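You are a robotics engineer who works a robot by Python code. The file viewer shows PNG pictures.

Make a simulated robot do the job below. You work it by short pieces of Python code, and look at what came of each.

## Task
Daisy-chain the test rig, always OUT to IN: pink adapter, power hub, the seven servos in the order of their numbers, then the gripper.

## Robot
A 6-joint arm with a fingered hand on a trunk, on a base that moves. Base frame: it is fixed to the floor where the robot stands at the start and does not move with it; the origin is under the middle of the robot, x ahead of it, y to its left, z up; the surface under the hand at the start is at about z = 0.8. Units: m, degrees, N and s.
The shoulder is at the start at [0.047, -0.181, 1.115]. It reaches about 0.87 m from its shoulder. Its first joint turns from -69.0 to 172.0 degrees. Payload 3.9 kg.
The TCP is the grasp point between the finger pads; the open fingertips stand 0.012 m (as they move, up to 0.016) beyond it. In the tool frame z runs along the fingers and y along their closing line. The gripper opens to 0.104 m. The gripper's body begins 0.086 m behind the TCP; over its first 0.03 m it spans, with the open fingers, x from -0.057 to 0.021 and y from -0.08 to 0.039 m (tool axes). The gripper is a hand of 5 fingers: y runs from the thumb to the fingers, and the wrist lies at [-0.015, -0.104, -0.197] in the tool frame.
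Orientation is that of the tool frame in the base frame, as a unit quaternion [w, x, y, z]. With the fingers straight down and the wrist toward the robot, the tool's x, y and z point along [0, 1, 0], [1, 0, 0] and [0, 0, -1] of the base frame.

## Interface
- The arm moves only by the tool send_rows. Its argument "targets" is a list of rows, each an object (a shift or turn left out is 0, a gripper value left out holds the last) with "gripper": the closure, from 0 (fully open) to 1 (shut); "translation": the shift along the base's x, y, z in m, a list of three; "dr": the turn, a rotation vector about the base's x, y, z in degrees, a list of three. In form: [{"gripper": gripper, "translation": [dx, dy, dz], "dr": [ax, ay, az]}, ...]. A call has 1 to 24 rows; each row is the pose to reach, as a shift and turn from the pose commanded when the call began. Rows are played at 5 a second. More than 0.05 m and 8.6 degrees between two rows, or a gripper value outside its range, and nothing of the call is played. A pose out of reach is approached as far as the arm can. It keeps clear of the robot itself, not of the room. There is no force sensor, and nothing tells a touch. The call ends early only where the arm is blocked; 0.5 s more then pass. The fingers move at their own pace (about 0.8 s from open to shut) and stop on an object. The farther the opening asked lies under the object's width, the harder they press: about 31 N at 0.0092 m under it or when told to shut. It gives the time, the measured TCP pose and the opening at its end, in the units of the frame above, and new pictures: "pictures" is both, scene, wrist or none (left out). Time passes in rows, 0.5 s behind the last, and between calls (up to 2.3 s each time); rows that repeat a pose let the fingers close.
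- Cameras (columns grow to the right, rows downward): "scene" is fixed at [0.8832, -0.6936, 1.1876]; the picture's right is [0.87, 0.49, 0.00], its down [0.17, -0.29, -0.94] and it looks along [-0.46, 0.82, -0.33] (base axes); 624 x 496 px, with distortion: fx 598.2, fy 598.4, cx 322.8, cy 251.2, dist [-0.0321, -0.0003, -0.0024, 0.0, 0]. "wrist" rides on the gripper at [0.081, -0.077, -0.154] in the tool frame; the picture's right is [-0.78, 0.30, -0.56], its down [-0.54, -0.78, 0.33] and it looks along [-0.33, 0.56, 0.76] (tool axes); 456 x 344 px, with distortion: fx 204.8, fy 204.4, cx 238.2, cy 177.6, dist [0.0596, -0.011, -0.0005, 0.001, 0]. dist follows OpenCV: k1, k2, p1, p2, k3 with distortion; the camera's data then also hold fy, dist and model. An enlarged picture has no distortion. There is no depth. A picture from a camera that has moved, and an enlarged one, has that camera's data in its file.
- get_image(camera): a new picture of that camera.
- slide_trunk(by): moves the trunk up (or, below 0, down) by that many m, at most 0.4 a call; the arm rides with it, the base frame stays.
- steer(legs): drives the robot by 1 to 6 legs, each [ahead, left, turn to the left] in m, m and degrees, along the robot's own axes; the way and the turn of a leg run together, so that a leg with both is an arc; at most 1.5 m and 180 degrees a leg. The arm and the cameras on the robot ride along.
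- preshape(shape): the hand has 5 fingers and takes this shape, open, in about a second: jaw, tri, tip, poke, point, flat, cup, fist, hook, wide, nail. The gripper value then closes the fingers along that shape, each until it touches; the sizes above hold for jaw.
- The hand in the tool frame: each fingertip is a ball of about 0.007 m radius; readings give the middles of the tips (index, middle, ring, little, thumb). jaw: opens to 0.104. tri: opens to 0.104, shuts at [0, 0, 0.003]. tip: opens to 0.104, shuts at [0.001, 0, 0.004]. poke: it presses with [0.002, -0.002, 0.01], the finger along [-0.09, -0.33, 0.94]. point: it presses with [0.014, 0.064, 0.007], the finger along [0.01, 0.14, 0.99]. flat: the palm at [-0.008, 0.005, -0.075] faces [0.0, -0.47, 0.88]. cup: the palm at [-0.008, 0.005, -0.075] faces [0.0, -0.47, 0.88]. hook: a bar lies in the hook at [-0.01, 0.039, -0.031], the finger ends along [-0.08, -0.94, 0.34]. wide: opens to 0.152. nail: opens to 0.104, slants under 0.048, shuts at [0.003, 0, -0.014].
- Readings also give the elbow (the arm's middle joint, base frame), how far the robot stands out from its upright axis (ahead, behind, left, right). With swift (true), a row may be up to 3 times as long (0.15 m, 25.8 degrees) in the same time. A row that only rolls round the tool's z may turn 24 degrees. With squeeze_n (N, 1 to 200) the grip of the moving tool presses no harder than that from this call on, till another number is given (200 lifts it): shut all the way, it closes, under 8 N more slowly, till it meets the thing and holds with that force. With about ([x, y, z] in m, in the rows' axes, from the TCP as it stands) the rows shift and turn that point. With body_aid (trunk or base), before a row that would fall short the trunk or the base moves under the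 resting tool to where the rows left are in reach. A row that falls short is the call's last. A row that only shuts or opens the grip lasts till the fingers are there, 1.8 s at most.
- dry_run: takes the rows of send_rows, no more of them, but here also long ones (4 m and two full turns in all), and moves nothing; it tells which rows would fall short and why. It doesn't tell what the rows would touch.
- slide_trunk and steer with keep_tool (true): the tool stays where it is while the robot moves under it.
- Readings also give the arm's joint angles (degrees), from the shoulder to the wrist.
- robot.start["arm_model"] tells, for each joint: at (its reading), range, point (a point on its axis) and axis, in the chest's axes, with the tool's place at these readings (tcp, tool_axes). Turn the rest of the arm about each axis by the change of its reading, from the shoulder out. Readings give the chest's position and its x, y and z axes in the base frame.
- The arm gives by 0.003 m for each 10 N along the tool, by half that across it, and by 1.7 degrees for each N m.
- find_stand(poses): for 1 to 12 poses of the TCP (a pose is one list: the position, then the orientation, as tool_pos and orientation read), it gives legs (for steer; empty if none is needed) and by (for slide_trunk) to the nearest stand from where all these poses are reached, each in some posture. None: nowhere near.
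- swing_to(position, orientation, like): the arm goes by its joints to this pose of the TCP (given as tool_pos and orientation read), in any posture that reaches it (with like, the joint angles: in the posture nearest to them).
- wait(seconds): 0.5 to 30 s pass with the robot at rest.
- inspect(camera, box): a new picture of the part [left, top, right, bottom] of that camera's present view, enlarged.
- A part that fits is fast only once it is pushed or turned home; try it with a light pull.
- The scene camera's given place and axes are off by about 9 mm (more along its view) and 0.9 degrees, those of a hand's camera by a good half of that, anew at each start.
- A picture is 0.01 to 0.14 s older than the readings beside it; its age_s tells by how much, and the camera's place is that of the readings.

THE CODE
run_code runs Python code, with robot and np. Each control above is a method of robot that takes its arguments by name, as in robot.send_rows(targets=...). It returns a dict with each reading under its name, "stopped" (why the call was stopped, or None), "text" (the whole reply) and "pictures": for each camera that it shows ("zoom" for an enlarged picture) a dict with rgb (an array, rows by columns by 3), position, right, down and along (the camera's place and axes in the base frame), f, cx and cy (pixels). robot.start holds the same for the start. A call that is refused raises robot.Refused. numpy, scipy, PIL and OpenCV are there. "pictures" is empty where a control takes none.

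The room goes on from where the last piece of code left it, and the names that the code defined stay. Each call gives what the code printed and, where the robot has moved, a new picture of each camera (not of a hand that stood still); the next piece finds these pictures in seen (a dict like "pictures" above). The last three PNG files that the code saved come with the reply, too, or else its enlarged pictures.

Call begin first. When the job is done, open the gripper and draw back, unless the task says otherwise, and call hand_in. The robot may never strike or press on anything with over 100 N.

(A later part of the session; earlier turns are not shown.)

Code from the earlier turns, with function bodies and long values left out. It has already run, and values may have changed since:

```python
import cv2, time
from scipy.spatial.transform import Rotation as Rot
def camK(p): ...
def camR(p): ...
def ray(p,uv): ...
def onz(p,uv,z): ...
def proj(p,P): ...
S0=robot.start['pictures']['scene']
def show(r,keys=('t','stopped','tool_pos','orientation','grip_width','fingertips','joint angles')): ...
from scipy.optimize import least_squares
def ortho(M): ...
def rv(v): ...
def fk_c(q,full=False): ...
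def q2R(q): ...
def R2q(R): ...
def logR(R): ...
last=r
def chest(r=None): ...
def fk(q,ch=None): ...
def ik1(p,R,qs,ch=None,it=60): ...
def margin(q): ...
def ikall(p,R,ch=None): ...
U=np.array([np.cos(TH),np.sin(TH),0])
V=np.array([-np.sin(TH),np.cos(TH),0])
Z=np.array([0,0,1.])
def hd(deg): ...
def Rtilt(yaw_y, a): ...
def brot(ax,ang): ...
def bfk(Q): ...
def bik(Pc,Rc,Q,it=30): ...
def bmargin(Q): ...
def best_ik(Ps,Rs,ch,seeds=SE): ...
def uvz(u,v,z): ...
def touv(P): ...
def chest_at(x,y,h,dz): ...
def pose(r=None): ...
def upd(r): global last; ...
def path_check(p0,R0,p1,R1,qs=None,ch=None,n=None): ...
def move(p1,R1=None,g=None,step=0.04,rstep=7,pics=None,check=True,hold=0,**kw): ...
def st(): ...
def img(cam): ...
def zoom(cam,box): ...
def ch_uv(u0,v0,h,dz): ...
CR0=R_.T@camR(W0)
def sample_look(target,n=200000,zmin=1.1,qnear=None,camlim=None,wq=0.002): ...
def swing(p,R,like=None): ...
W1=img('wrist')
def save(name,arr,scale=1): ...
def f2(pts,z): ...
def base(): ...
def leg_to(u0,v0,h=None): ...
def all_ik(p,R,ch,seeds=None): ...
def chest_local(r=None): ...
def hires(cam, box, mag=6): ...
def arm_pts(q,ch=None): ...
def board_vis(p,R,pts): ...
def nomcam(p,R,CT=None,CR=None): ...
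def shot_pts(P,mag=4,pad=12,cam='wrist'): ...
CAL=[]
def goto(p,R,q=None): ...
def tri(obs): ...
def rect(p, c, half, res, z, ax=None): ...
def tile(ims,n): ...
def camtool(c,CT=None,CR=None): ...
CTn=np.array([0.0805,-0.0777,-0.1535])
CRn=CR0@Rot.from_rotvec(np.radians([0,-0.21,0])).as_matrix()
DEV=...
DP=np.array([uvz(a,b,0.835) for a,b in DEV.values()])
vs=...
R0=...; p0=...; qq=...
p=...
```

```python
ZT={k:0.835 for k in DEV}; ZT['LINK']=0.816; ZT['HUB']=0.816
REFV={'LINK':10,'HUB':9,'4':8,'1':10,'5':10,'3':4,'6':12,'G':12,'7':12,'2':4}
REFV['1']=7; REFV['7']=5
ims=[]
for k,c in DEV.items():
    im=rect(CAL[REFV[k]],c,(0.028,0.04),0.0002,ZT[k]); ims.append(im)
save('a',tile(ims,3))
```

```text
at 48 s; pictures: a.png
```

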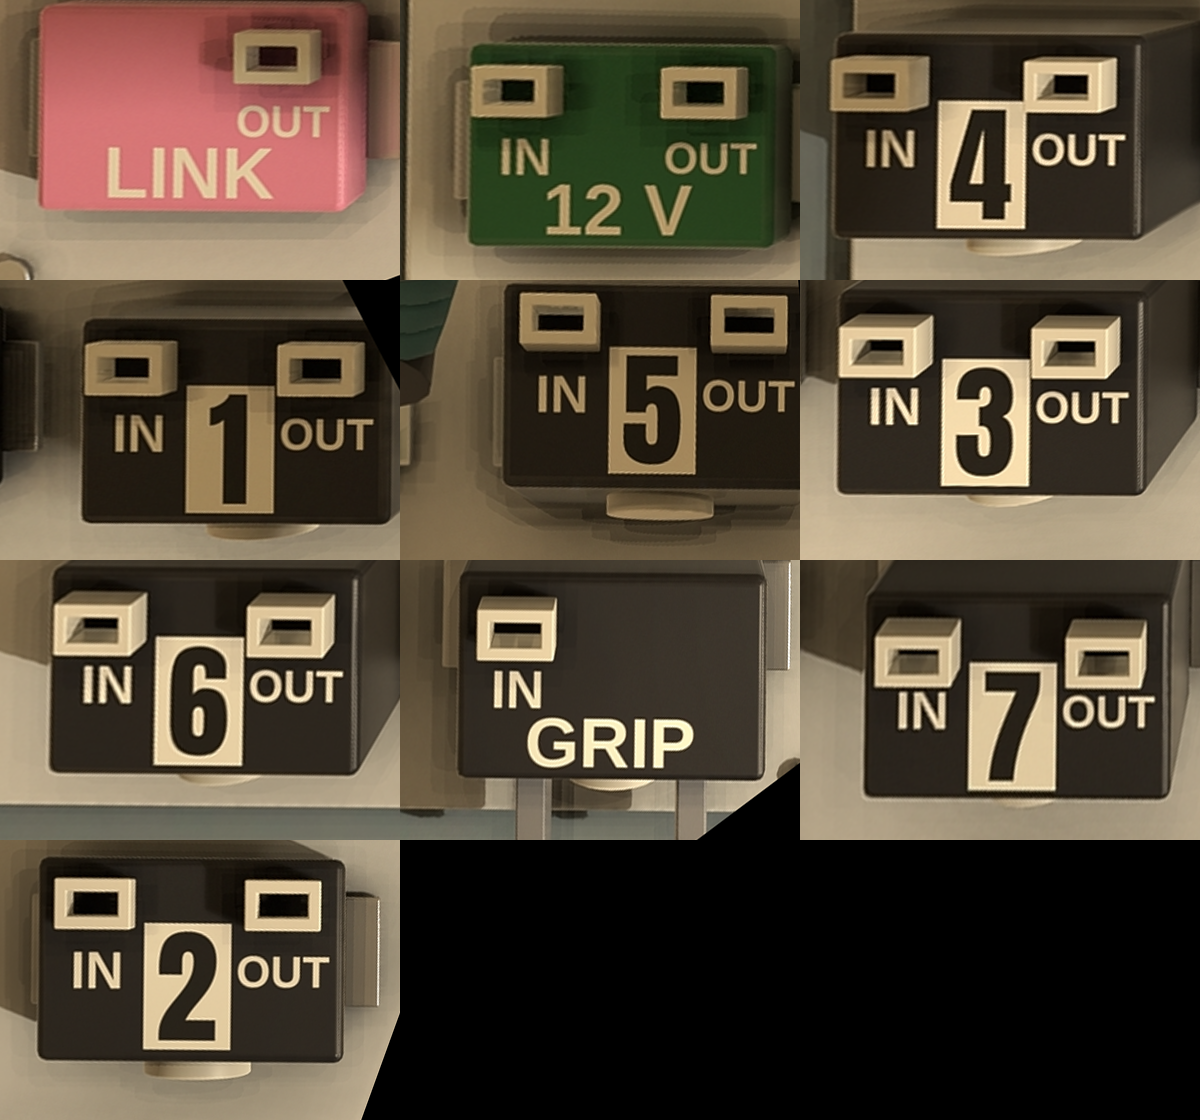

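```python
def corr(c,d):
    R=camR(c); R2=R@rv(d[3:]); o=dict(c); o.update(position=c['position']+R@d[:3],right=R2[:,0],down=R2[:,1],along=R2[:,2]); return o
def pp(c,P):
    Pc=(np.asarray(P).reshape(-1,3)-c['position'])@np.stack([c['right'],c['down'],c['along']],1)
    return np.stack([c['f']*Pc[:,0]/Pc[:,2]+c['cx'],c['f']*Pc[:,1]/Pc[:,2]+c['cy']],1)
RES=0.0002
def gray(im): return cv2.cvtColor(im,cv2.COLOR_RGB2GRAY).astype(np.float32)
def patch(c,X,hw,hh,res=RES):
    # gray top view centred on X, (2hh+1)x(2hw+1)
    if 'g' not in c: c['g']=gray(c['rgb'])
    j,i=np.meshgrid(np.arange(-hw,hw+1),np.arange(-hh,hh+1)); P=X-j[...,None]*res*V-i[...,None]*res*U
    m=pp(c,P).reshape(*j.shape,2).astype(np.float32)
    return cv2.remap(c['g'],m[...,0],m[...,1],cv2.INTER_CUBIC)
LMdef={'LINK':[('a',135,174,36,32),('b',222,174,54,32),('OUT',283,121,50,21)],'HUB':[('a',184,210,44,31),('b',268,210,29,31),('IN',124,157,30,23),('OUT',310,158,50,21)],'G':[('a',171,183,48,30),('b',258,183,42,30),('IN',118,130,30,23)]}
for k,(x,y) in {'4':(181,164),'1':(230,169),'5':(252,130),'3':(185,143),'6':(199,141),'7':(212,166),'2':(187,147)}.items():
    LMdef[k]=[('L',x,y+22,48,47),('IN',x-91,y-15,30,23),('OUT',x+96,y-14,49,21)]
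LM={}
for k,l in LMdef.items():
    for n,x,y,hw,hh in l:
        X=uvz(DEV[k][0]+0.028-y*RES,DEV[k][1]+0.04-x*RES,ZT[k])
        LM[k+'_'+n]=dict(X=X,hw=hw,hh=hh,ref=REFV[k],px=pp(CAL[REFV[k]],X)[0])
def recut(cams):
    for n,l in LM.items():
        c=cams[l['ref']]; X=onz(c,[l['px']],l['X'][2])[0]; l['T']=patch(c,X,l['hw'],l['hh'])
def subpk(s):
    i,j=np.unravel_index(s.argmax(),s.shape)
    if i in (0,s.shape[0]-1) or j in (0,s.shape[1]-1): return None
    di=0.5*(s[i-1,j]-s[i+1,j])/(s[i-1,j]-2*s[i,j]+s[i+1,j]-1e-9); dj=0.5*(s[i,j-1]-s[i,j+1])/(s[i,j-1]-2*s[i,j]+s[i,j+1]-1e-9)
    return i+di,j+dj,s[i,j]
def match(c,rad=0.006,thr=0.8,names=None):
    out={}; h,w=c['rgb'].shape[:2]; r=int(rad/RES)
    for n,l in LM.items():
        if names and n not in names: continue
        X=l['X']; d=X-c['position']
        if d@c['along']<0.05: continue
        x,y=pp(c,X)[0]
        if not(10<x<w-10 and 10<y<h-10): continue
        I=patch(c,X,l['hw']+r,l['hh']+r); T=l['T']
        dist=np.linalg.norm(d); el=-d[2]/dist; sg=max(0.5,0.5*dist/c['f']/max(el,0.2)/RES)
        hdir=np.array([abs(d@V),abs(d@U)]); hdir/=np.linalg.norm(hdir)+1e-9; s0=0.5*dist/c['f']/RES
        T=cv2.GaussianBlur(T,(0,0),sigmaX=max(0.3,s0+(sg-s0)*hdir[0]),sigmaY=max(0.3,s0+(sg-s0)*hdir[1]))
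        k=subpk(cv2.matchTemplate(I,T,cv2.TM_CCOEFF_NORMED))
        if k and k[2]>thr: out[n]=(pp(c,X-(k[1]-r)*RES*V-(k[0]-r)*RES*U)[0],k[2])
    return out
for c in CAL:
    R=camR(c); c.update(right=R[:,0],down=R[:,1],along=R[:,2])
HE=np.zeros(6); DV=np.zeros((len(CAL),6))
def cams_now(): return [corr(corr(c,d),HE) for c,d in zip(CAL,DV)]
for c in CAL: c['g']=gray(c['rgb'])
from scipy.sparse import lil_matrix
def BA(obs):
    global HE,DV
    names=list(LM); nl=len(names); nv=len(CAL)
    X0=np.array([LM[n]['X'] for n in names])
    OI=[np.array([names.index(n) for n in o],int) for o in obs]; OP=[np.array([o[n][0] for n in o]).reshape(-1,2) for o in obs]
    dev=[n.split('_')[0] for n in names]; grp=[[i for i in range(nl) if dev[i] not in('LINK','HUB')],[i for i in range(nl) if dev[i]=='LINK'],[i for i in range(nl) if dev[i]=='HUB']]
    def res(x,split=False):
        he=x[:6]; dv=x[6:6+6*nv].reshape(nv,6); X=x[6+6*nv:].reshape(nl,3); rr=[]
        for k in range(nv):
            c=corr(corr(CAL[k],dv[k]),he); rr.append(((pp(c,X[OI[k]])-OP[k])/0.4).ravel())
        if split: return rr
        pr=[he/np.r_[[0.005]*3,[0.009]*3],(dv/np.r_[[0.0005]*3,[0.002]*3]).ravel(),((X-X0)/0.02).ravel()]+[(X[g,2]-X[g,2].mean())/0.00005 for g in grp]
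        return np.concatenate(rr+pr)
    s=least_squares(res,np.r_[HE,DV.ravel(),X0.ravel()],loss='soft_l1',f_scale=2,x_scale=0.001,max_nfev=30)
    HE=s.x[:6]; DV=s.x[6:6+6*nv].reshape(nv,6)
    for n,X in zip(names,s.x[6+6*nv:].reshape(nl,3)): LM[n]['X']=X
    print('rms',[round(float(np.sqrt(np.mean(r**2))*0.4),2) for r in res(s.x,True)],[len(o) for o in obs]); print('HE',HE[:3]*1000,np.degrees(HE[3:]))
t=time.time()
for it,rad in enumerate((0.010,0.004,0.002)):
    cams=cams_now(); recut(cams); obs=[match(c,rad,0.85) for c in cams]; BA(obs)
print(time.time()-t); print((DV[:,:3]*1000).std(0),np.degrees(DV[:,3:]).std(0))
for n,l in LM.items(): print(n,touv(l['X']),sum(n in o for o in obs))
```

```text
rms [0.09, 0.09, 0.11, 0.15, 0.1, 0.13, 0.1, 3.52, 0.06, 0.05, 0.06, 0.17, 0.1] [14, 20, 14, 22, 14, 18, 16, 16, 14, 12, 10, 9, 11]
HE [ 1.7748  0.7496 -1.4436] [-0.3649 -0.0279 -0.4499]
rms [0.05, 0.09, 0.11, 0.08, 0.06, 0.07, 0.06, 0.08, 0.05, 0.05, 0.06, 0.12, 0.1] [19, 24, 25, 22, 22, 18, 16, 15, 14, 12, 10, 9, 11]
HE [ 2.0198  0.6755 -1.9561] [-0.4501 -0.0723 -0.4379]
rms [0.04, 0.09, 0.1, 0.08, 0.05, 0.07, 0.06, 0.08, 0.05, 0.04, 0.06, 0.11, 0.09] [19, 24, 25, 22, 22, 18, 16, 15, 14, 12, 10, 9, 11]
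HE [ 2.0275  0.6835 -1.9775] [-0.4496 -0.0733 -0.4381]
15.771745681762695
[0.3008 0.4226 0.4324] [0.0581 0.052  0.0672]
LINK_a [0.2842 0.2504 0.8247] 12
LINK_b [0.2843 0.2336 0.8247] 12
LINK_OUT [0.2946 0.2219 0.8247] 4
HUB_a [0.3783 0.246  0.8227] 10
HUB_b [0.3784 0.2297 0.8227] 11
HUB_IN [0.3886 0.2577 0.8227] 7
HUB_OUT [0.3886 0.2216 0.8227] 8
G_a [ 0.2833 -0.0344  0.8446] 3
G_b [ 0.2834 -0.0511  0.8446] 3
G_IN [ 0.2934 -0.0241  0.8446] 1
4_L [0.4754 0.2398 0.8446] 8
4_IN [0.4825 0.2573 0.8447] 7
4_OUT [0.4824 0.2214 0.8446] 8
1_L [0.475  0.1457 0.8446] 10
1_IN [0.4821 0.1632 0.8446] 10
1_OUT [0.482  0.1272 0.8446] 7
5_L [0.381  0.1461 0.8447] 11
5_IN [0.388  0.1638 0.8447] 9
5_OUT [0.3881 0.1276 0.8447] 10
3_L [0.3805 0.0522 0.8446] 8
3_IN [0.3876 0.0697 0.8447] 6
3_OUT [0.3875 0.0337 0.8446] 5
6_L [0.2866 0.0524 0.8446] 6
6_IN [0.2935 0.0699 0.8447] 3
6_OUT [0.2936 0.0341 0.8446] 2
7_L [ 0.3804 -0.0418  0.8446] 7
7_IN [ 0.3874 -0.0242  0.8447] 6
7_OUT [ 0.3873 -0.0604  0.8446] 3
2_L [ 0.474  -0.0423  0.8446] 7
2_IN [ 0.4811 -0.0246  0.8446] 6
2_OUT [ 0.4811 -0.0608  0.8446] 7
at 48 s; pictures: none, as the robot has not moved
```

```python
TH=np.radians(21.22); U=np.array([np.cos(TH),np.sin(TH),0]); V=np.array([-np.sin(TH),np.cos(TH),0]); HU=21.22
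cams=cams_now(); recut(cams); obs=[match(c,0.002,0.85) for c in cams]; BA(obs); cams=cams_now(); recut(cams)
L2=touv(LM['2_L']['X']); print(L2)
ims=[]
for k in (0,2,3,4,5,6):
    im=rect(cams[k],(L2[0]+0.0195,L2[1]),(0.011,0.031),0.0001,0.8516); ims.append(im)
    print(k,touv(cams[k]['position'])-L2)
save('a',tile(ims,2))
SH=hires('scene',[215,205,405,305],6); R=camR(SH); SH.update(right=R[:,0],down=R[:,1],along=R[:,2])
im=SH['rgb'].copy()
for n,l in LM.items():
    x,y=pp(SH,l['X'])[0]; cv2.circle(im,(int(x),int(y)),3,(255,0,0),-1)
save('b',im)
```

```text
rms [0.04, 0.09, 0.11, 0.08, 0.05, 0.07, 0.06, 0.08, 0.05, 0.05, 0.06, 0.11, 0.09] [19, 24, 25, 22, 22, 18, 16, 15, 14, 12, 10, 9, 11]
HE [ 2.0279  0.6844 -1.9784] [-0.4498 -0.0732 -0.4384]
[ 0.4742 -0.0399  0.8446]
0 [ 0.1227 -0.0731  0.2616]
2 [ 0.0852 -0.1163  0.2696]
3 [-0.0143 -0.0354  0.2523]
4 [ 0.0275 -0.0275  0.2691]
5 [ 0.0711 -0.0627  0.2697]
6 [ 0.1149 -0.1441  0.251 ]
at 48 s; pictures: a.png, b.png
```

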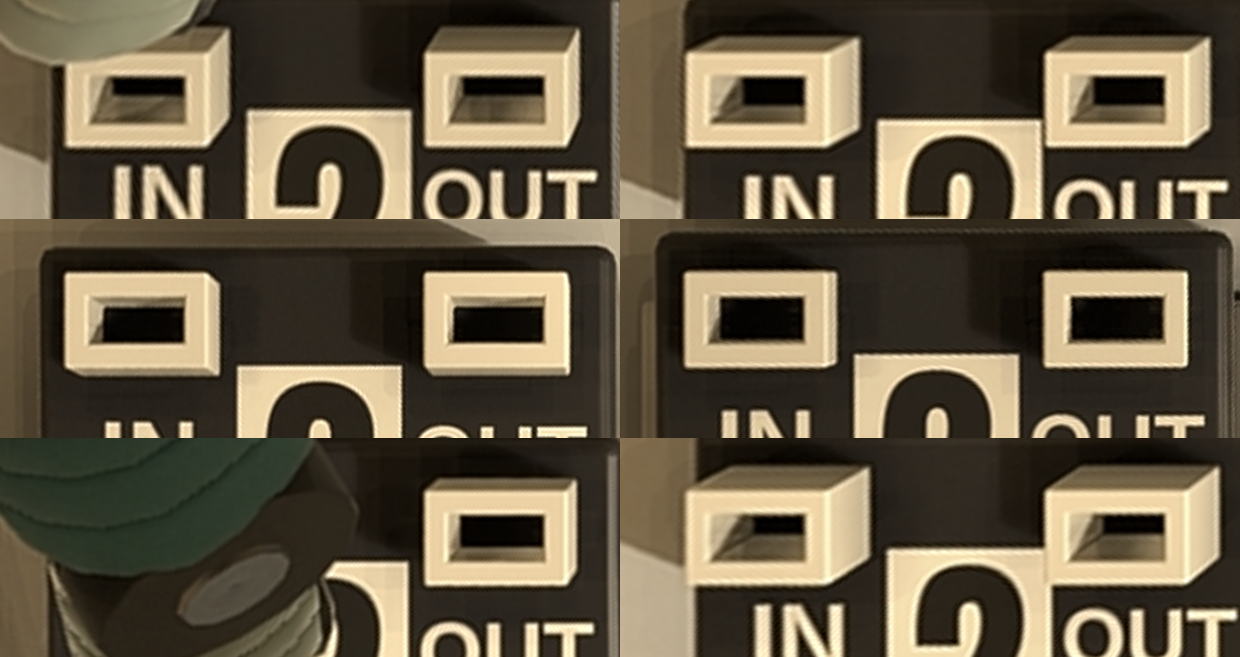

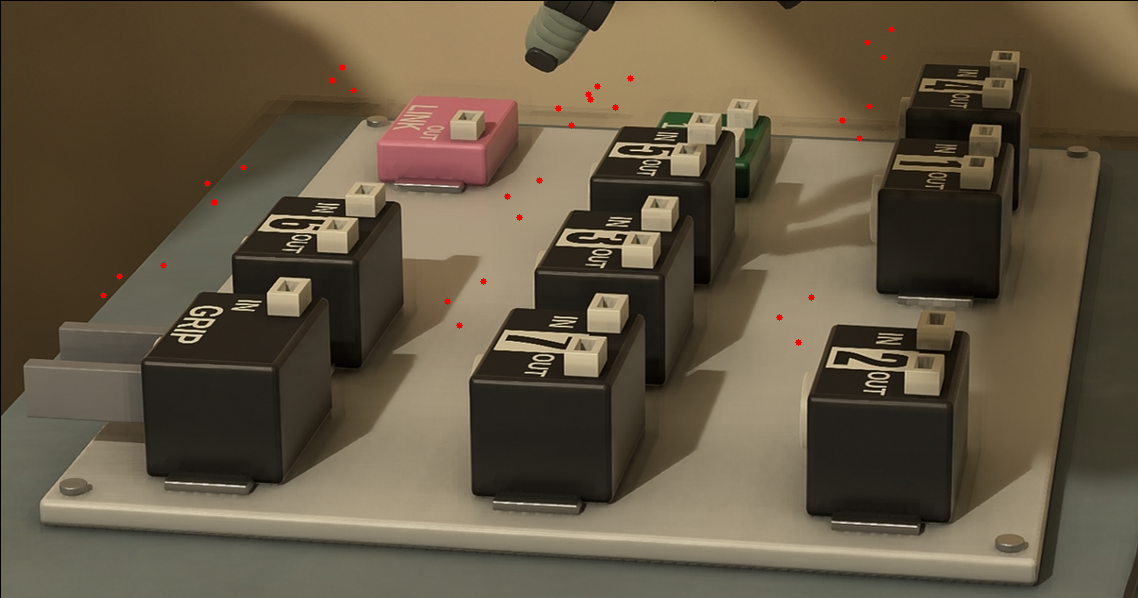

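```python
def pnp(c,o,sp=0.01,sr=0.02,sig=0.3):
    X=np.array([LM[n]['X'] for n in o]); P=np.array([o[n][0] for n in o])
    f=lambda d:np.r_[((pp(corr(c,d),X)-P)/sig).ravel(),d/np.r_[[sp]*3,[sr]*3]]
    s=least_squares(f,np.zeros(6),loss='soft_l1',x_scale=0.001)
    e=np.linalg.norm(pp(corr(c,s.x),X)-P,axis=1)
    return s.x,e
man={'2_L':((860,358),1),'7_L':((528,342),1),'6_L':((288,224),1),'1_L':((920,163),1),'5_L':((637,152),1),'LINK_a':((425,108),1),'G_a':((201,316),1)}
SD,e=pnp(SH,{k:(np.array(v[0],float),1) for k,v in man.items()},sig=2); print(SD,e)
for rad in (0.008,0.004):
    o=match(corr(SH,SD),rad,0.8); SD,e=pnp(SH,o); print(SD[:3]*1000,np.degrees(SD[3:]),len(o),dict(zip(o,e.round(2))))
SOCK={}
grid={'2':(0,0),'7':(1,0),'G':(2,0),'3':(1,1),'6':(2,1),'1':(0,2),'5':(1,2),'4':(0,3),'HUB':(1,3),'LINK':(2,3)}
for k,(i,j) in grid.items():
    z=LM[k+('_a' if k in('G','HUB','LINK') else '_L')]['X'][2]+0.007
    for n,dv in (('IN',0.01735),('OUT',-0.01865)):
        if (k,n) in (('G','OUT'),('LINK','IN')): continue
        SOCK[k+n]=uvz(L2[0]+0.0205-0.094*i,L2[1]+dv+0.094*j,z)
ims=[]
for n,X in SOCK.items():
    k=n.replace('IN','').replace('OUT','') if not n.startswith('LINK') else 'LINK'
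    t=touv(X); im=rect(cams[REFV[k]],t[:2],(0.008,0.011),0.0001,t[2]).copy()
    cv2.rectangle(im,(110-72,80-48),(110+72,80+48),(255,0,0),1); cv2.rectangle(im,(110-48,80-24),(110+48,80+24),(255,0,0),1); cv2.putText(im,n,(2,14),0,0.5,(0,255,255)); ims.append(im)
save('a',tile(ims,5))
```

```text
[-0.002   0.0006 -0.0026  0.0121 -0.0202 -0.0023] [1.6178 0.4395 0.6852 1.5206 1.9739 3.36   0.3876]
[-2.4575  0.3841 -7.823 ] [ 0.6672 -1.1031 -0.1486] 27 {'LINK_a': np.float64(0.13), 'LINK_b': np.float64(0.27), 'LINK_OUT': np.float64(0.12), 'G_a': np.float64(0.02), 'G_b': np.float64(0.05), 'G_IN': np.float64(0.13), '4_L': np.float64(0.12), '4_IN': np.float64(0.05), '4_OUT': np.float64(0.06), '1_L': np.float64(0.17), '1_IN': np.float64(0.05), '1_OUT': np.float64(0.01), '5_L': np.float64(0.07), '5_IN': np.float64(0.05), '5_OUT': np.float64(0.09), '3_L': np.float64(0.08), '3_IN': np.float64(0.04), '3_OUT': np.float64(0.12), '6_L': np.float64(0.17), '6_IN': np.float64(0.38), '6_OUT': np.float64(0.04), '7_L': np.float64(0.09), '7_IN': np.float64(0.05), '7_OUT': np.float64(0.14), '2_L': np.float64(0.05), '2_IN': np.float64(0.12), '2_OUT': np.float64(0.05)}
[-2.4668  0.3854 -7.8244] [ 0.6673 -1.1024 -0.1486] 27 {'LINK_a': np.float64(0.12), 'LINK_b': np.float64(0.25), 'LINK_OUT': np.float64(0.12), 'G_a': np.float64(0.02), 'G_b': np.float64(0.04), 'G_IN': np.float64(0.09), '4_L': np.float64(0.07), '4_IN': np.float64(0.06), '4_OUT': np.float64(0.04), '1_L': np.float64(0.11), '1_IN': np.float64(0.05), '1_OUT': np.float64(0.03), '5_L': np.float64(0.08), '5_IN': np.float64(0.07), '5_OUT': np.float64(0.06), '3_L': np.float64(0.09), '3_IN': np.float64(0.05), '3_OUT': np.float64(0.09), '6_L': np.float64(0.15), '6_IN': np.float64(0.41), '6_OUT': np.float64(0.07), '7_L': np.float64(0.22), '7_IN':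 np.float64(0.07), '7_OUT': np.float64(0.13), '2_L': np.float64(0.01), '2_IN': np.float64(0.03), '2_OUT': np.float64(0.06)}
at 48 s; pictures: a.png
```

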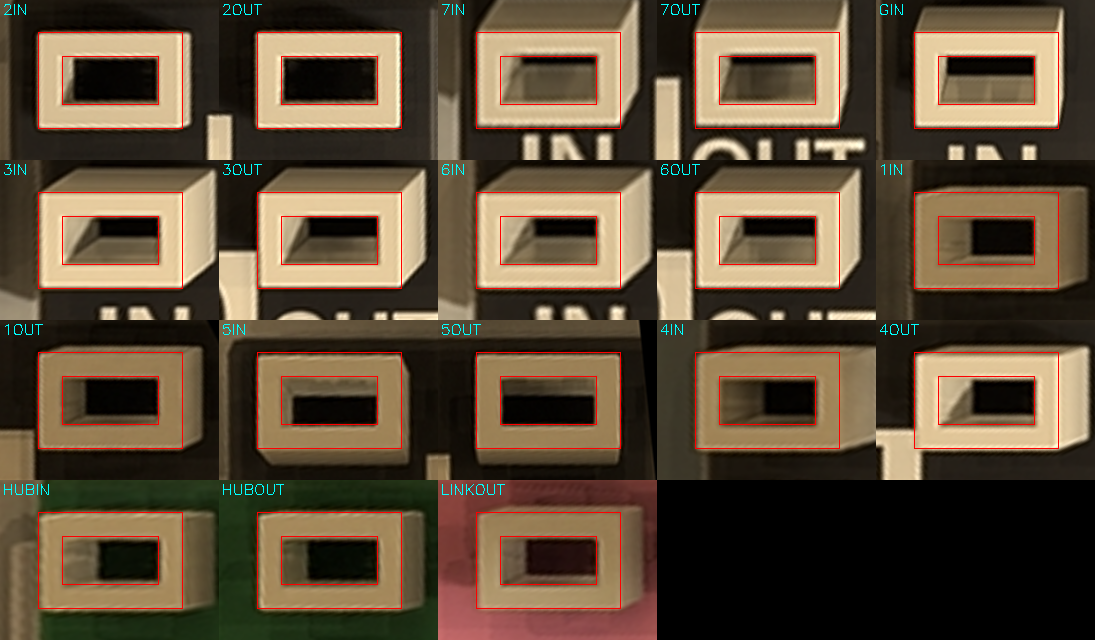

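```python
def fixR(c):
    R=camR(c); c.update(right=R[:,0],down=R[:,1],along=R[:,2]); return c
SC=corr(S0,SD)
def scene_at(P,half=(0.03,0.03),mag=6):
    # calibrated sharp scene picture round point(s) P
    P=np.array(P).reshape(-1,3); uv=proj(SC,P); d=np.linalg.norm(P-SC['position'],axis=1).min(); px=598*np.array(half)/d
    return corr(fixR(hires('scene',[uv[:,0].min()-px[0],uv[:,1].min()-px[1],uv[:,0].max()+px[0],uv[:,1].max()+px[1]],mag)),SD)
def crop(c,X,half=0.02,size=400):
    x,y=pp(c,X)[0]; h=half*c['f']/((X-c['position'])@c['along']); s=size/(2*h)
    M=np.array([[s,0,size/2-s*x],[0,s,size/2-s*y]])
    o={k:c[k] for k in ('position','right','down','along')}; o.update(f=c['f']*s,cx=s*c['cx']+M[0,2],cy=s*c['cy']+M[1,2],rgb=cv2.warpAffine(c['rgb'],M,(size,size),flags=cv2.INTER_CUBIC),s=s)
    return o
X,e=tri([(SC,(412,275)),(cams[2],(828,584))]); print(touv(X),e)
X2,e=tri([(SC,(412,258)),(cams[2],(889,430))]); print(touv(X2),e)
Sa=scene_at(X); Xb=onz(SC,[(472,373)],X[2])[0]; Sb=scene_at(Xb); Xc=onz(SC,[(387,392)],X[2])[0]; Sc=scene_at(Xc)
cr=[crop(Sa,X),crop(cams[2],X),crop(cams[6],X),crop(Sb,Xb),crop(Sc,Xc),crop(cams[3],X)]
save('a',tile([c['rgb'] for c in cr],3))
```

```text
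[0.5638 0.0315 0.8046] [0.0001, 0.0001]
[0.5616 0.1303 0.8019] [0.0001, 0.0001]
at 48 s; pictures: a.png
```

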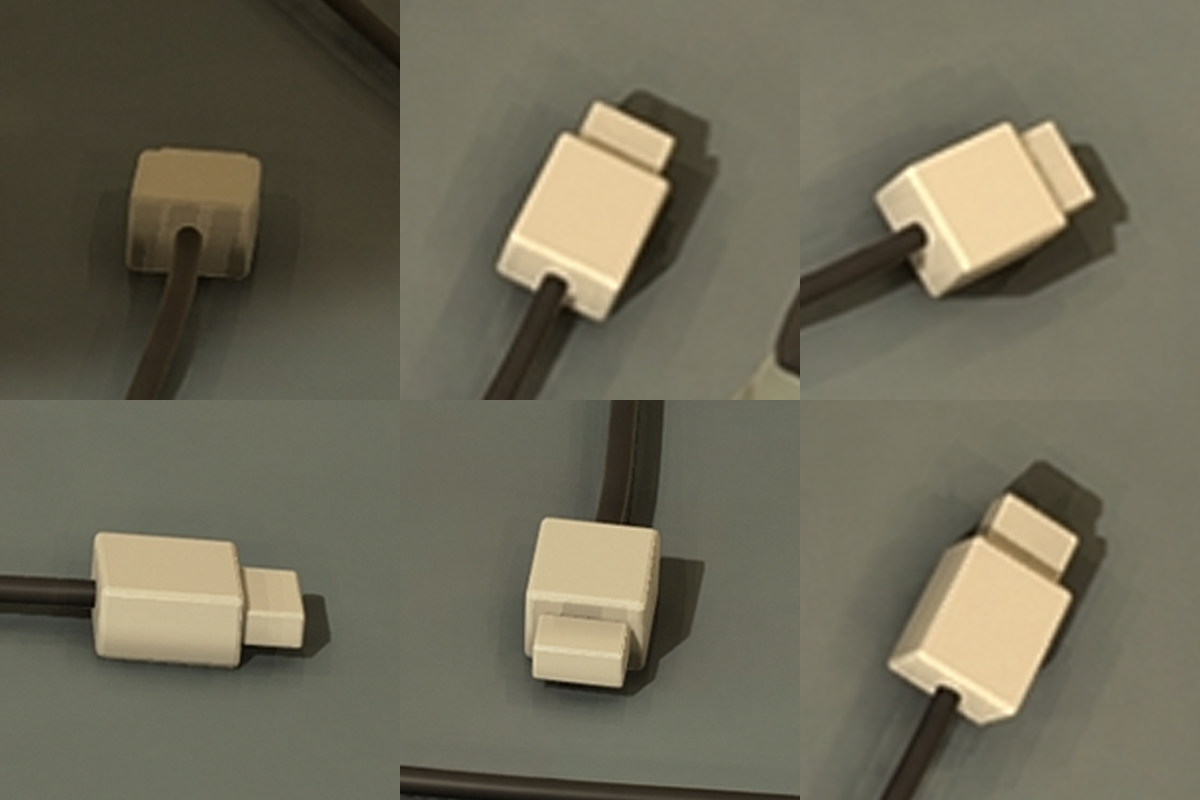

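```python
from scipy.ndimage import map_coordinates
DIM=dict(L=0.014,W=0.012,T=0.008,nl=0.006,nw=0.009,nt=0.0042,r=0.0007,nr=0.0004)
def boxes(D): return [(np.zeros(3),np.array([D['L'],D['W'],D['T']])/2,D['r']),(np.array([D['L']/2+D['nl']/2-0.001,0,0]),np.array([D['nl']+0.002,D['nw'],D['nt']])/2,D['nr'])]
def ray_box(o,d,c,h):
    with np.errstate(divide='ignore',invalid='ignore'):
        t1=(c-h-o)/d; t2=(c+h-o)/d
    return np.minimum(t1,t2).max(1)<np.maximum(t1,t2).min(1)
def seg_dist(o,d,a,b):
    # distance of rays (o,d unit) from segment a-b, and the depth there
    s=np.linspace(0,1,12)[:,None]; P=a+s*(b-a); t=(P-o)@d.T; dd=np.linalg.norm((P-o)[:,None]-t[...,None]*d[None],axis=2); i=dd.argmin(0); j=np.arange(len(d))
    return dd[i,j],t[i,j]
def sil(c,X,R,D=None,occ=(),sp=0.0007):
    D=D or DIM; o=R.T@(c['position']-X); B=boxes(D); out=[]
    for bi,(bc,h,r) in enumerate(B):
        for ax in range(3):
            a1,a2=[(1,2),(0,2),(0,1)][ax]
            for s1 in (-1,1):
                for s2 in (-1,1):
                    v1=s1*(o[a1]-bc[a1])>h[a1]; v2=s2*(o[a2]-bc[a2])>h[a2]
                    if v1==v2: continue
                    n=max(3,int(2*h[ax]/sp))
                    for t in np.linspace(-1,1,n)*(1-(r+0.0003)/h[ax]): out.append((bi,ax,a1,a2,s1,s2,t))
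    E=np.array(out); P,N=edge_pts(E,o,D); d=P-o; dist=np.linalg.norm(d,axis=1); d/=dist[:,None]; ok=np.ones(len(E),bool)
    for bi in (0,1):
        bc,h,r=B[1-bi]; ok&=~((E[:,0]==bi)&ray_box(o,d,bc,h+0.0004))
    dd,_=seg_dist(o,d,np.array([-D['L']/2,0,0]),np.array([-D['L']/2-0.012,0,0])); ok&=dd>0.0026
    for a,b,rad in occ:
        dd,t=seg_dist(o,d,R.T@(a-X),R.T@(b-X)); ok&=~((dd<rad+0.0006)&(t<dist+0.003))
    return E[ok]
def edge_pts(E,o,D):
    B=boxes(D); bi=E[:,0].astype(int); ax=E[:,1].astype(int); a1=E[:,2].astype(int); a2=E[:,3].astype(int); j=np.arange(len(E))
    bc=np.array([b[0] for b in B])[bi]; h=np.array([b[1] for b in B])[bi]; r=np.array([b[2] for b in B])[bi]
    P=np.zeros((len(E),3)); P[j,ax]=E[:,6]*h[j,ax]; P[j,a1]=E[:,4]*(h[j,a1]-r); P[j,a2]=E[:,5]*(h[j,a2]-r); out=np.zeros_like(P); out[j,a1]=E[:,4]; out[j,a2]=E[:,5]
    P+=bc; T=np.eye(3)[ax]; N=np.cross(T,P-o); N/=np.linalg.norm(N,axis=1,keepdims=True); N*=np.sign((N*out).sum(1))[:,None]
    return P+N*r[:,None],N
def edge_search(c,X,R,E,rad,D=None,signed=True):
    D=D or DIM; o=R.T@(c['position']-X); P,N=edge_pts(E,o,D); Pw=X+P@R.T; Nw=N@R.T
    if 'gs' not in c: c['gs']=cv2.GaussianBlur(np.log(c['rgb'][...,0].astype(np.float32)+25),(0,0),0.7*c.get('s',1)); c['gl']=cv2.GaussianBlur(c['rgb'][...,0].astype(np.float32),(0,0),0.7*c.get('s',1))
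    p=pp(c,Pw); n=(pp(c,Pw+Nw*1e-4)-p)/1e-4; sc=np.linalg.norm(n,axis=1); ds=0.00005
    s=np.arange(-rad-2*ds,rad+2.5*ds,ds); xy=p[:,None]+n[:,None]*s[None,:,None]
    I=map_coordinates(c['gl'],[xy[...,1],xy[...,0]],order=1,mode='nearest'); G=-(I[:,4:]-I[:,:-4]); s=s[2:-2]
    if not signed: G=np.abs(G)
    k=(G*np.exp(-0.5*(s/(rad*1.2))**2)).argmax(1); j=np.arange(len(k)); k=np.clip(k,1,len(s)-2)
    g=G[j,k]; den=G[j,k-1]-2*g+G[j,k+1]; off=s[k]+ds*np.clip(0.5*(G[j,k-1]-G[j,k+1])/np.where(den<0,den,-1e9),-1,1)
    w=np.clip((g/(I[j,k+2]+20)-0.015)/0.08,0,1)*(k>1)*(k<len(s)-2)
    return p+n*off[:,None],n/sc[:,None],sc,w
def fit_plug(cs,X,R,sp=(0.003,)*3,sr=(0.2,)*3,rads=(0.002,0.0012,0.0007,0.0004),occ=(),dims=(),signed=True,prior=None):
    D=dict(DIM); X0,R0=prior or (X.copy(),R.copy()); sg=np.r_[sp,sr]
    for rad in rads:
        M=[]
        for c in cs:
            E=sil(c,X,R,D,occ)
            if len(E): M.append((c,E)+edge_search(c,X,R,E,rad,D,signed))
        def un(x):
            D2=dict(D)
            for k,v in zip(dims,x[6:]): D2[k]=D[k]+v
            return X+R@x[:3],R@rv(x[3:6]),D2
        def f(x,pr=True):
            X2,R2,D2=un(x); rr=[]
            for c,E,q,n,sc,w in M:
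                P,_=edge_pts(E,R2.T@(c['position']-X2),D2); rr.append(((pp(c,X2+P@R2.T)-q)*n).sum(1)/sc*w/max(rad/6,0.0001))
            if not pr: return rr
            return np.concatenate(rr+[np.r_[R0.T@(X2-X0),cv2.Rodrigues(R0.T@R2)[0].ravel()]/sg,x[6:]/0.001])
        def loss(z,nr=sum(len(m[1]) for m in M)):
            rho=np.stack([np.log1p(z),1/(1+z),-1/(1+z)**2]); rho[:,nr:]=np.stack([z[nr:],np.ones(len(z)-nr),np.zeros(len(z)-nr)]); return rho
        s=least_squares(f,np.zeros(6+len(dims)),loss=loss,x_scale=np.r_[[0.001]*3,[0.1]*3,[0.001]*len(dims)],max_nfev=25)
        rr=f(s.x,False); X,R,D=un(s.x)
    q=[(int(((np.abs(r)<1.5)&(m[5]>0.3)).sum()),len(r)) for r,m in zip(rr,M)]
    return X,R,D,q
def draw(c,X,R,half=0.02,size=400,occ=(),extra=None):
    k=crop(c,X,half,size); im=k['rgb'].copy(); E=sil(k,X,R,occ=occ)
    if len(E):
        P,_=edge_pts(E,R.T@(k['position']-X),DIM)
        for x,y in pp(k,X+P@R.T): cv2.circle(im,(int(x*16),int(y*16)),18,(255,0,0),-1,cv2.LINE_AA,4)
    if extra is not None:
        for x,y in pp(k,extra): cv2.circle(im,(int(x*16),int(y*16)),24,(0,255,255),-1,cv2.LINE_AA,4)
    return im
def Rflat(head): n=hd(head); return np.stack([n,np.cross(Z,n),Z],1)
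cs=[Sa,cams[2],cams[6],cams[3]]
Xp,Rp,D,q=fit_plug(cs,X-0.002*Z,Rflat(HU+88)); print(touv(Xp),q)
Xp,Rp,D,q=fit_plug(cs,Xp,Rp,dims=('L','W','T','nl','nw','nt'),rads=(0.001,0.0006,0.0004,0.0004)); print(touv(Xp),D,q,Rp)
DIM.update(D)
save('a',tile([draw(c,Xp,Rp) for c in cs],4))
```

```text
[0.5632 0.0279 0.8044] [(65, 71), (93, 94), (83, 96), (81, 94)]
[0.5632 0.0278 0.8045] {'L': np.float64(0.013765114850141588), 'W': np.float64(0.011927201052893495), 'T': np.float64(0.007910822263548447), 'nl': np.float64(0.006045654978442334), 'nw': np.float64(0.008849875653545893), 'nt': np.float64(0.00418558651246585), 'r': 0.0007, 'nr': 0.0004} [(60, 69), (94, 94), (84, 93), (91, 92)] [[-0.3161 -0.9487  0.0018]
 [ 0.9487 -0.3161 -0.0056]
 [ 0.0059 -0.      1.    ]]
at 48 s; pictures: a.png
```

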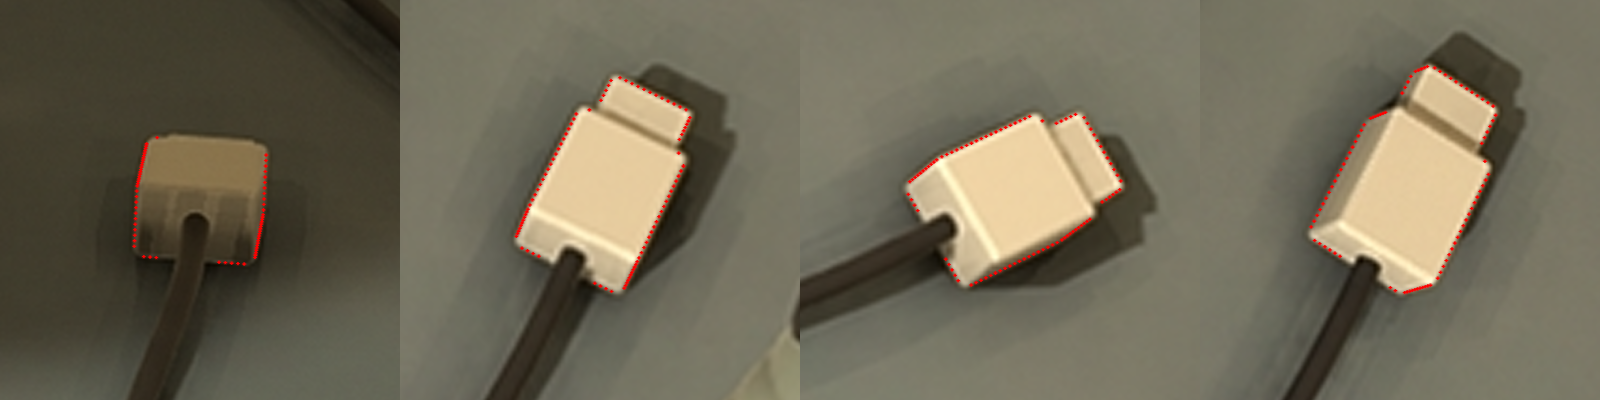

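```python
DIM.update(L=0.0139,W=0.012,T=0.008,nl=0.006,nw=0.0089,nt=0.0042); ZTAB=0.8005; ZP=0.8045
RI=Rtilt(HU+90,-45)
def wcam(P,half=0.02,mag=6):
    # sharp wrist picture round points P, hand-eye corrected (pose from readings)
    P=np.array(P).reshape(-1,3); c=corr(nomcam(*pose(),CTn,CRn),HE); uv=proj(c,P); d=((P-c['position'])@c['along']).min(); px=205*half/d
    return corr(fixR(hires('wrist',[uv[:,0].min()-px,uv[:,1].min()-px,uv[:,0].max()+px,uv[:,1].max()+px],mag)),HE)
r=move(uvz(.42,.03,.92),RI,g=0.885,hold=2); st(); print(last['fingertips'])
p,R=pose()
s=scene_at([p+0.08*U+0.06*Z],(0.13,0.11),3)
im=s['rgb'].copy()
for du in np.arange(-0.02,0.21,0.02):
    a,b=pp(s,[p+du*U-0.02*Z,p+du*U+0.14*Z]).astype(int); cv2.line(im,tuple(map(int,a)),tuple(map(int,b)),(0,255,255) if abs(du)<1e-6 else (90,90,255),1)
for dz in np.arange(-0.02,0.15,0.02):
    a,b=pp(s,[p+dz*Z-0.02*U,p+dz*Z+0.2*U]).astype(int); cv2.line(im,tuple(map(int,a)),tuple(map(int,b)),(0,255,255) if abs(dz)<1e-6 else (90,90,255),1)
save('a',im,1.5)
ft=np.array(last['fingertips'])@R.T+p
s2=scene_at([p],(0.04,0.03)); w2=wcam([p],0.025)
save('b',tile([draw(s2,p+1,R,0.03,500) if False else crop(s2,p,0.03,500)['rgb'],crop(w2,p,0.03,500)['rgb']],2))
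```

```text
t 49.5 uvz [0.4205 0.0327 0.9197] w 0.0118 q [0.1, 53.2, 0.0, 88.5, 107.5, -73.7, -20.5] base [0.0125, -0.1534, 85.2] trunk [-0.425, 0.032]
[[0.0014, 0.0134, 0.0038], [-0.0078, -0.0038, -0.0462], [-0.0246, -0.0071, -0.055], [-0.037, -0.0085, -0.0622], [0.0003, -0.0142, 0.003]]
at 50 s; pictures: scene, wrist, a.png, b.png
```

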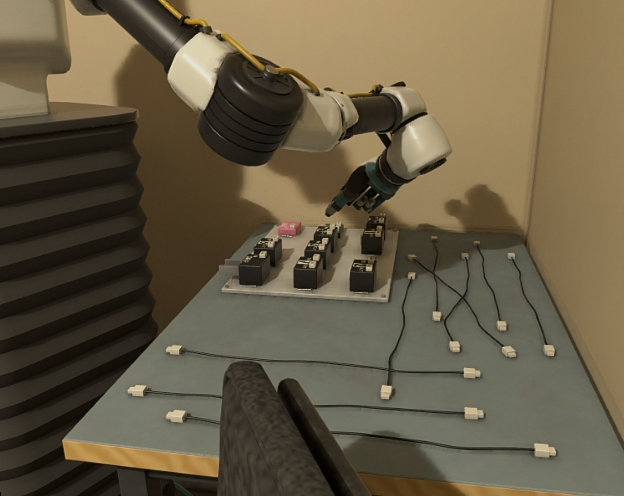

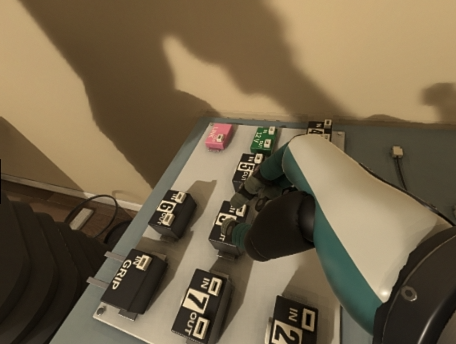

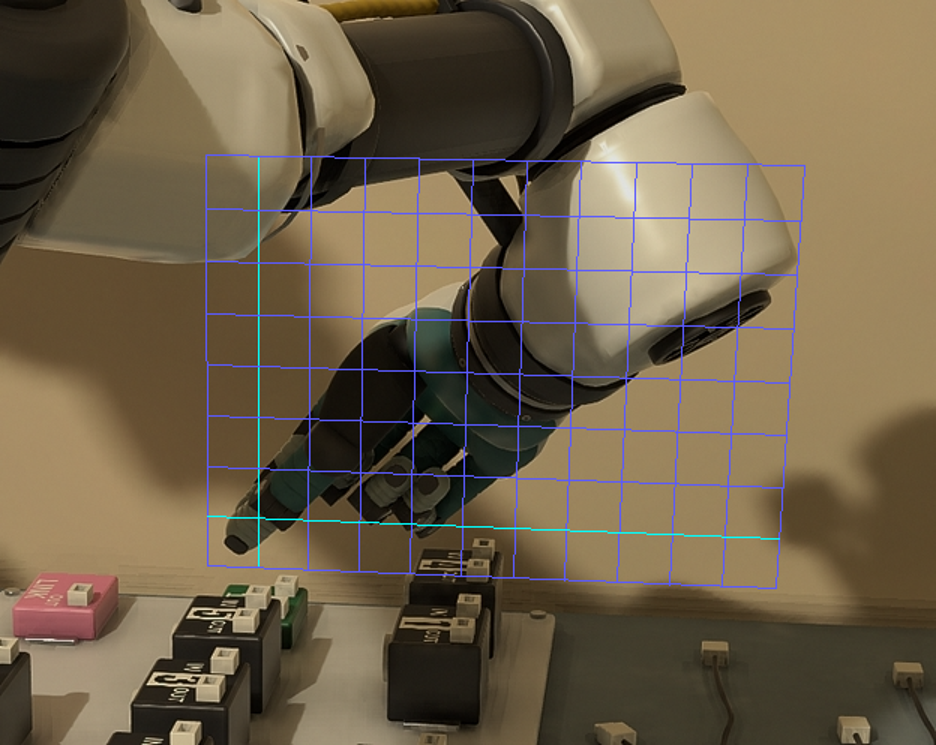

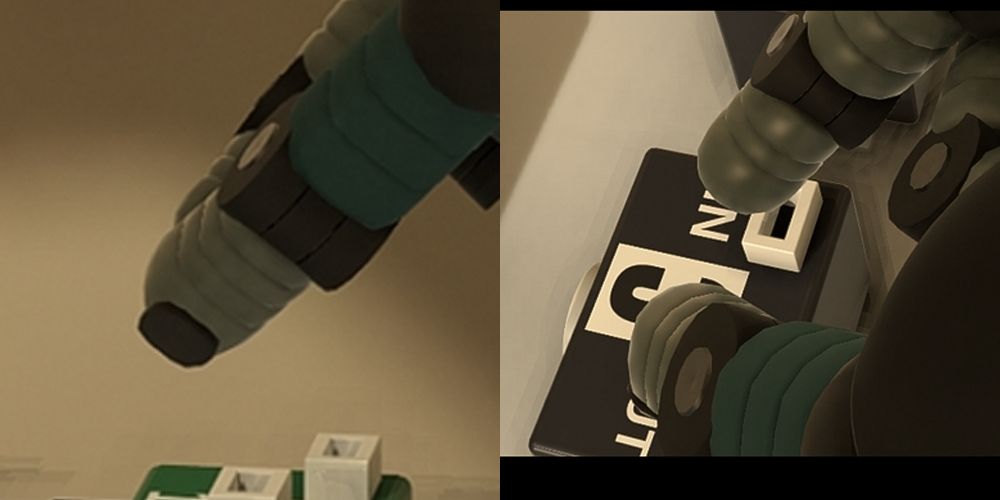

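```python
TAB=dict(sp=(0.004,0.004,0.0002),sr=(0.005,0.005,0.3))
def find_flat(cs,X,heads):
    best=None
    for h in heads:
        try: o=fit_plug(cs,X.copy(),Rflat(h),rads=(0.003,0.002,0.001,0.0006),**TAB)
        except Exception as ex: print(ex); continue
        s=sum(a for a,b in o[3])/sum(b for a,b in o[3])
        if best is None or s>best[0]: best=(s,o[0],o[1])
    return best
def head(R): return (np.degrees(np.arctan2(R[1,0],R[0,0]))-HU+180)%360-180
r=move(uvz(.5,.03,1.0),RI)
PL={}; ims=[]
for n,px,h in (('1a',(470,373),0),('1b',(175,350),180),('2a',(471,413),0),('2b',(139,390),180),('3a',(542,450),0),('3b',(179,416),180),('4a',(387,391),-90),('4b',(412,275),90),('5a',(508,351),-70),('5b',(412,258),120),('6a',(436,316),-90),('6b',(435,239),90),('7a',(455,346),-80),('7b',(465,256),90),('8a',(502,325),-90),('8b',(477,244),90),('9a',(549,350),-85),('9b',(511,256),90)):
    X=onz(SC,[px],ZP)[0]; s=scene_at(X); b=find_flat([s],X,[HU+h]); PL[n]=b[1:]; print(n,touv(b[1]),round(head(b[2]),1),round(b[0],2)); ims.append(draw(s,b[1],b[2],0.018,200))
save('a',tile(ims,6))
for a,b in (((590,50),(243,365)),):
    pass
W1c=corr(fixR(dict(W1)),HE)
print('chair back rays', [touv(onz(SC,[p],zz))[0].round(3).tolist() for p in ((243,363),(290,380)) for zz in (0.9,0.95,1.0,1.05)])
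```

```text
1a [ 0.643  -0.2985  0.8043] 0.4 0.97
1b [ 0.2571 -0.2989  0.8044] -179.4 0.9
2a [ 0.6394 -0.3874  0.8043] 2.5 0.98
2b [ 0.2537 -0.4022  0.8044] -177.0 0.91
3a [ 0.7057 -0.4433  0.8043] 0.2 0.99
3b [ 0.3198 -0.4441  0.8044] -179.2 0.96
4a [ 0.5434 -0.3572  0.8045] -92.6 0.89
4b [0.5632 0.0283 0.8044] 87.6 0.69
5a [ 0.6984 -0.2331  0.8043] -69.6 0.81
5b [0.5621 0.126  0.8044] 117.3 0.93
6a [ 0.6052 -0.1348  0.8044] -90.0 0.88
6b [0.6048 0.2509 0.8045] 90.4 0.89
7a [ 0.6276 -0.2291  0.8043] -82.4 0.91
7b [0.6628 0.1501 0.8044] 94.1 0.96
8a [ 0.6983 -0.1539  0.8044] -89.4 0.92
8b [0.6918 0.2313 0.8045] 90.6 0.99
9a [ 0.7527 -0.2217  0.8044] -90.2 0.95
9b [0.7522 0.1645 0.8044] 89.6 0.84
chair back rays [[0.41, -0.481, 0.9], [0.437, -0.566, 0.95], [0.465, -0.651, 1.0], [0.493, -0.736, 1.05], [0.461, -0.504, 0.9], [0.48, -0.585, 0.95], [0.499, -0.666, 1.0], [0.518, -0.747, 1.05]]
at 51 s; pictures: scene, wrist, a.png
```

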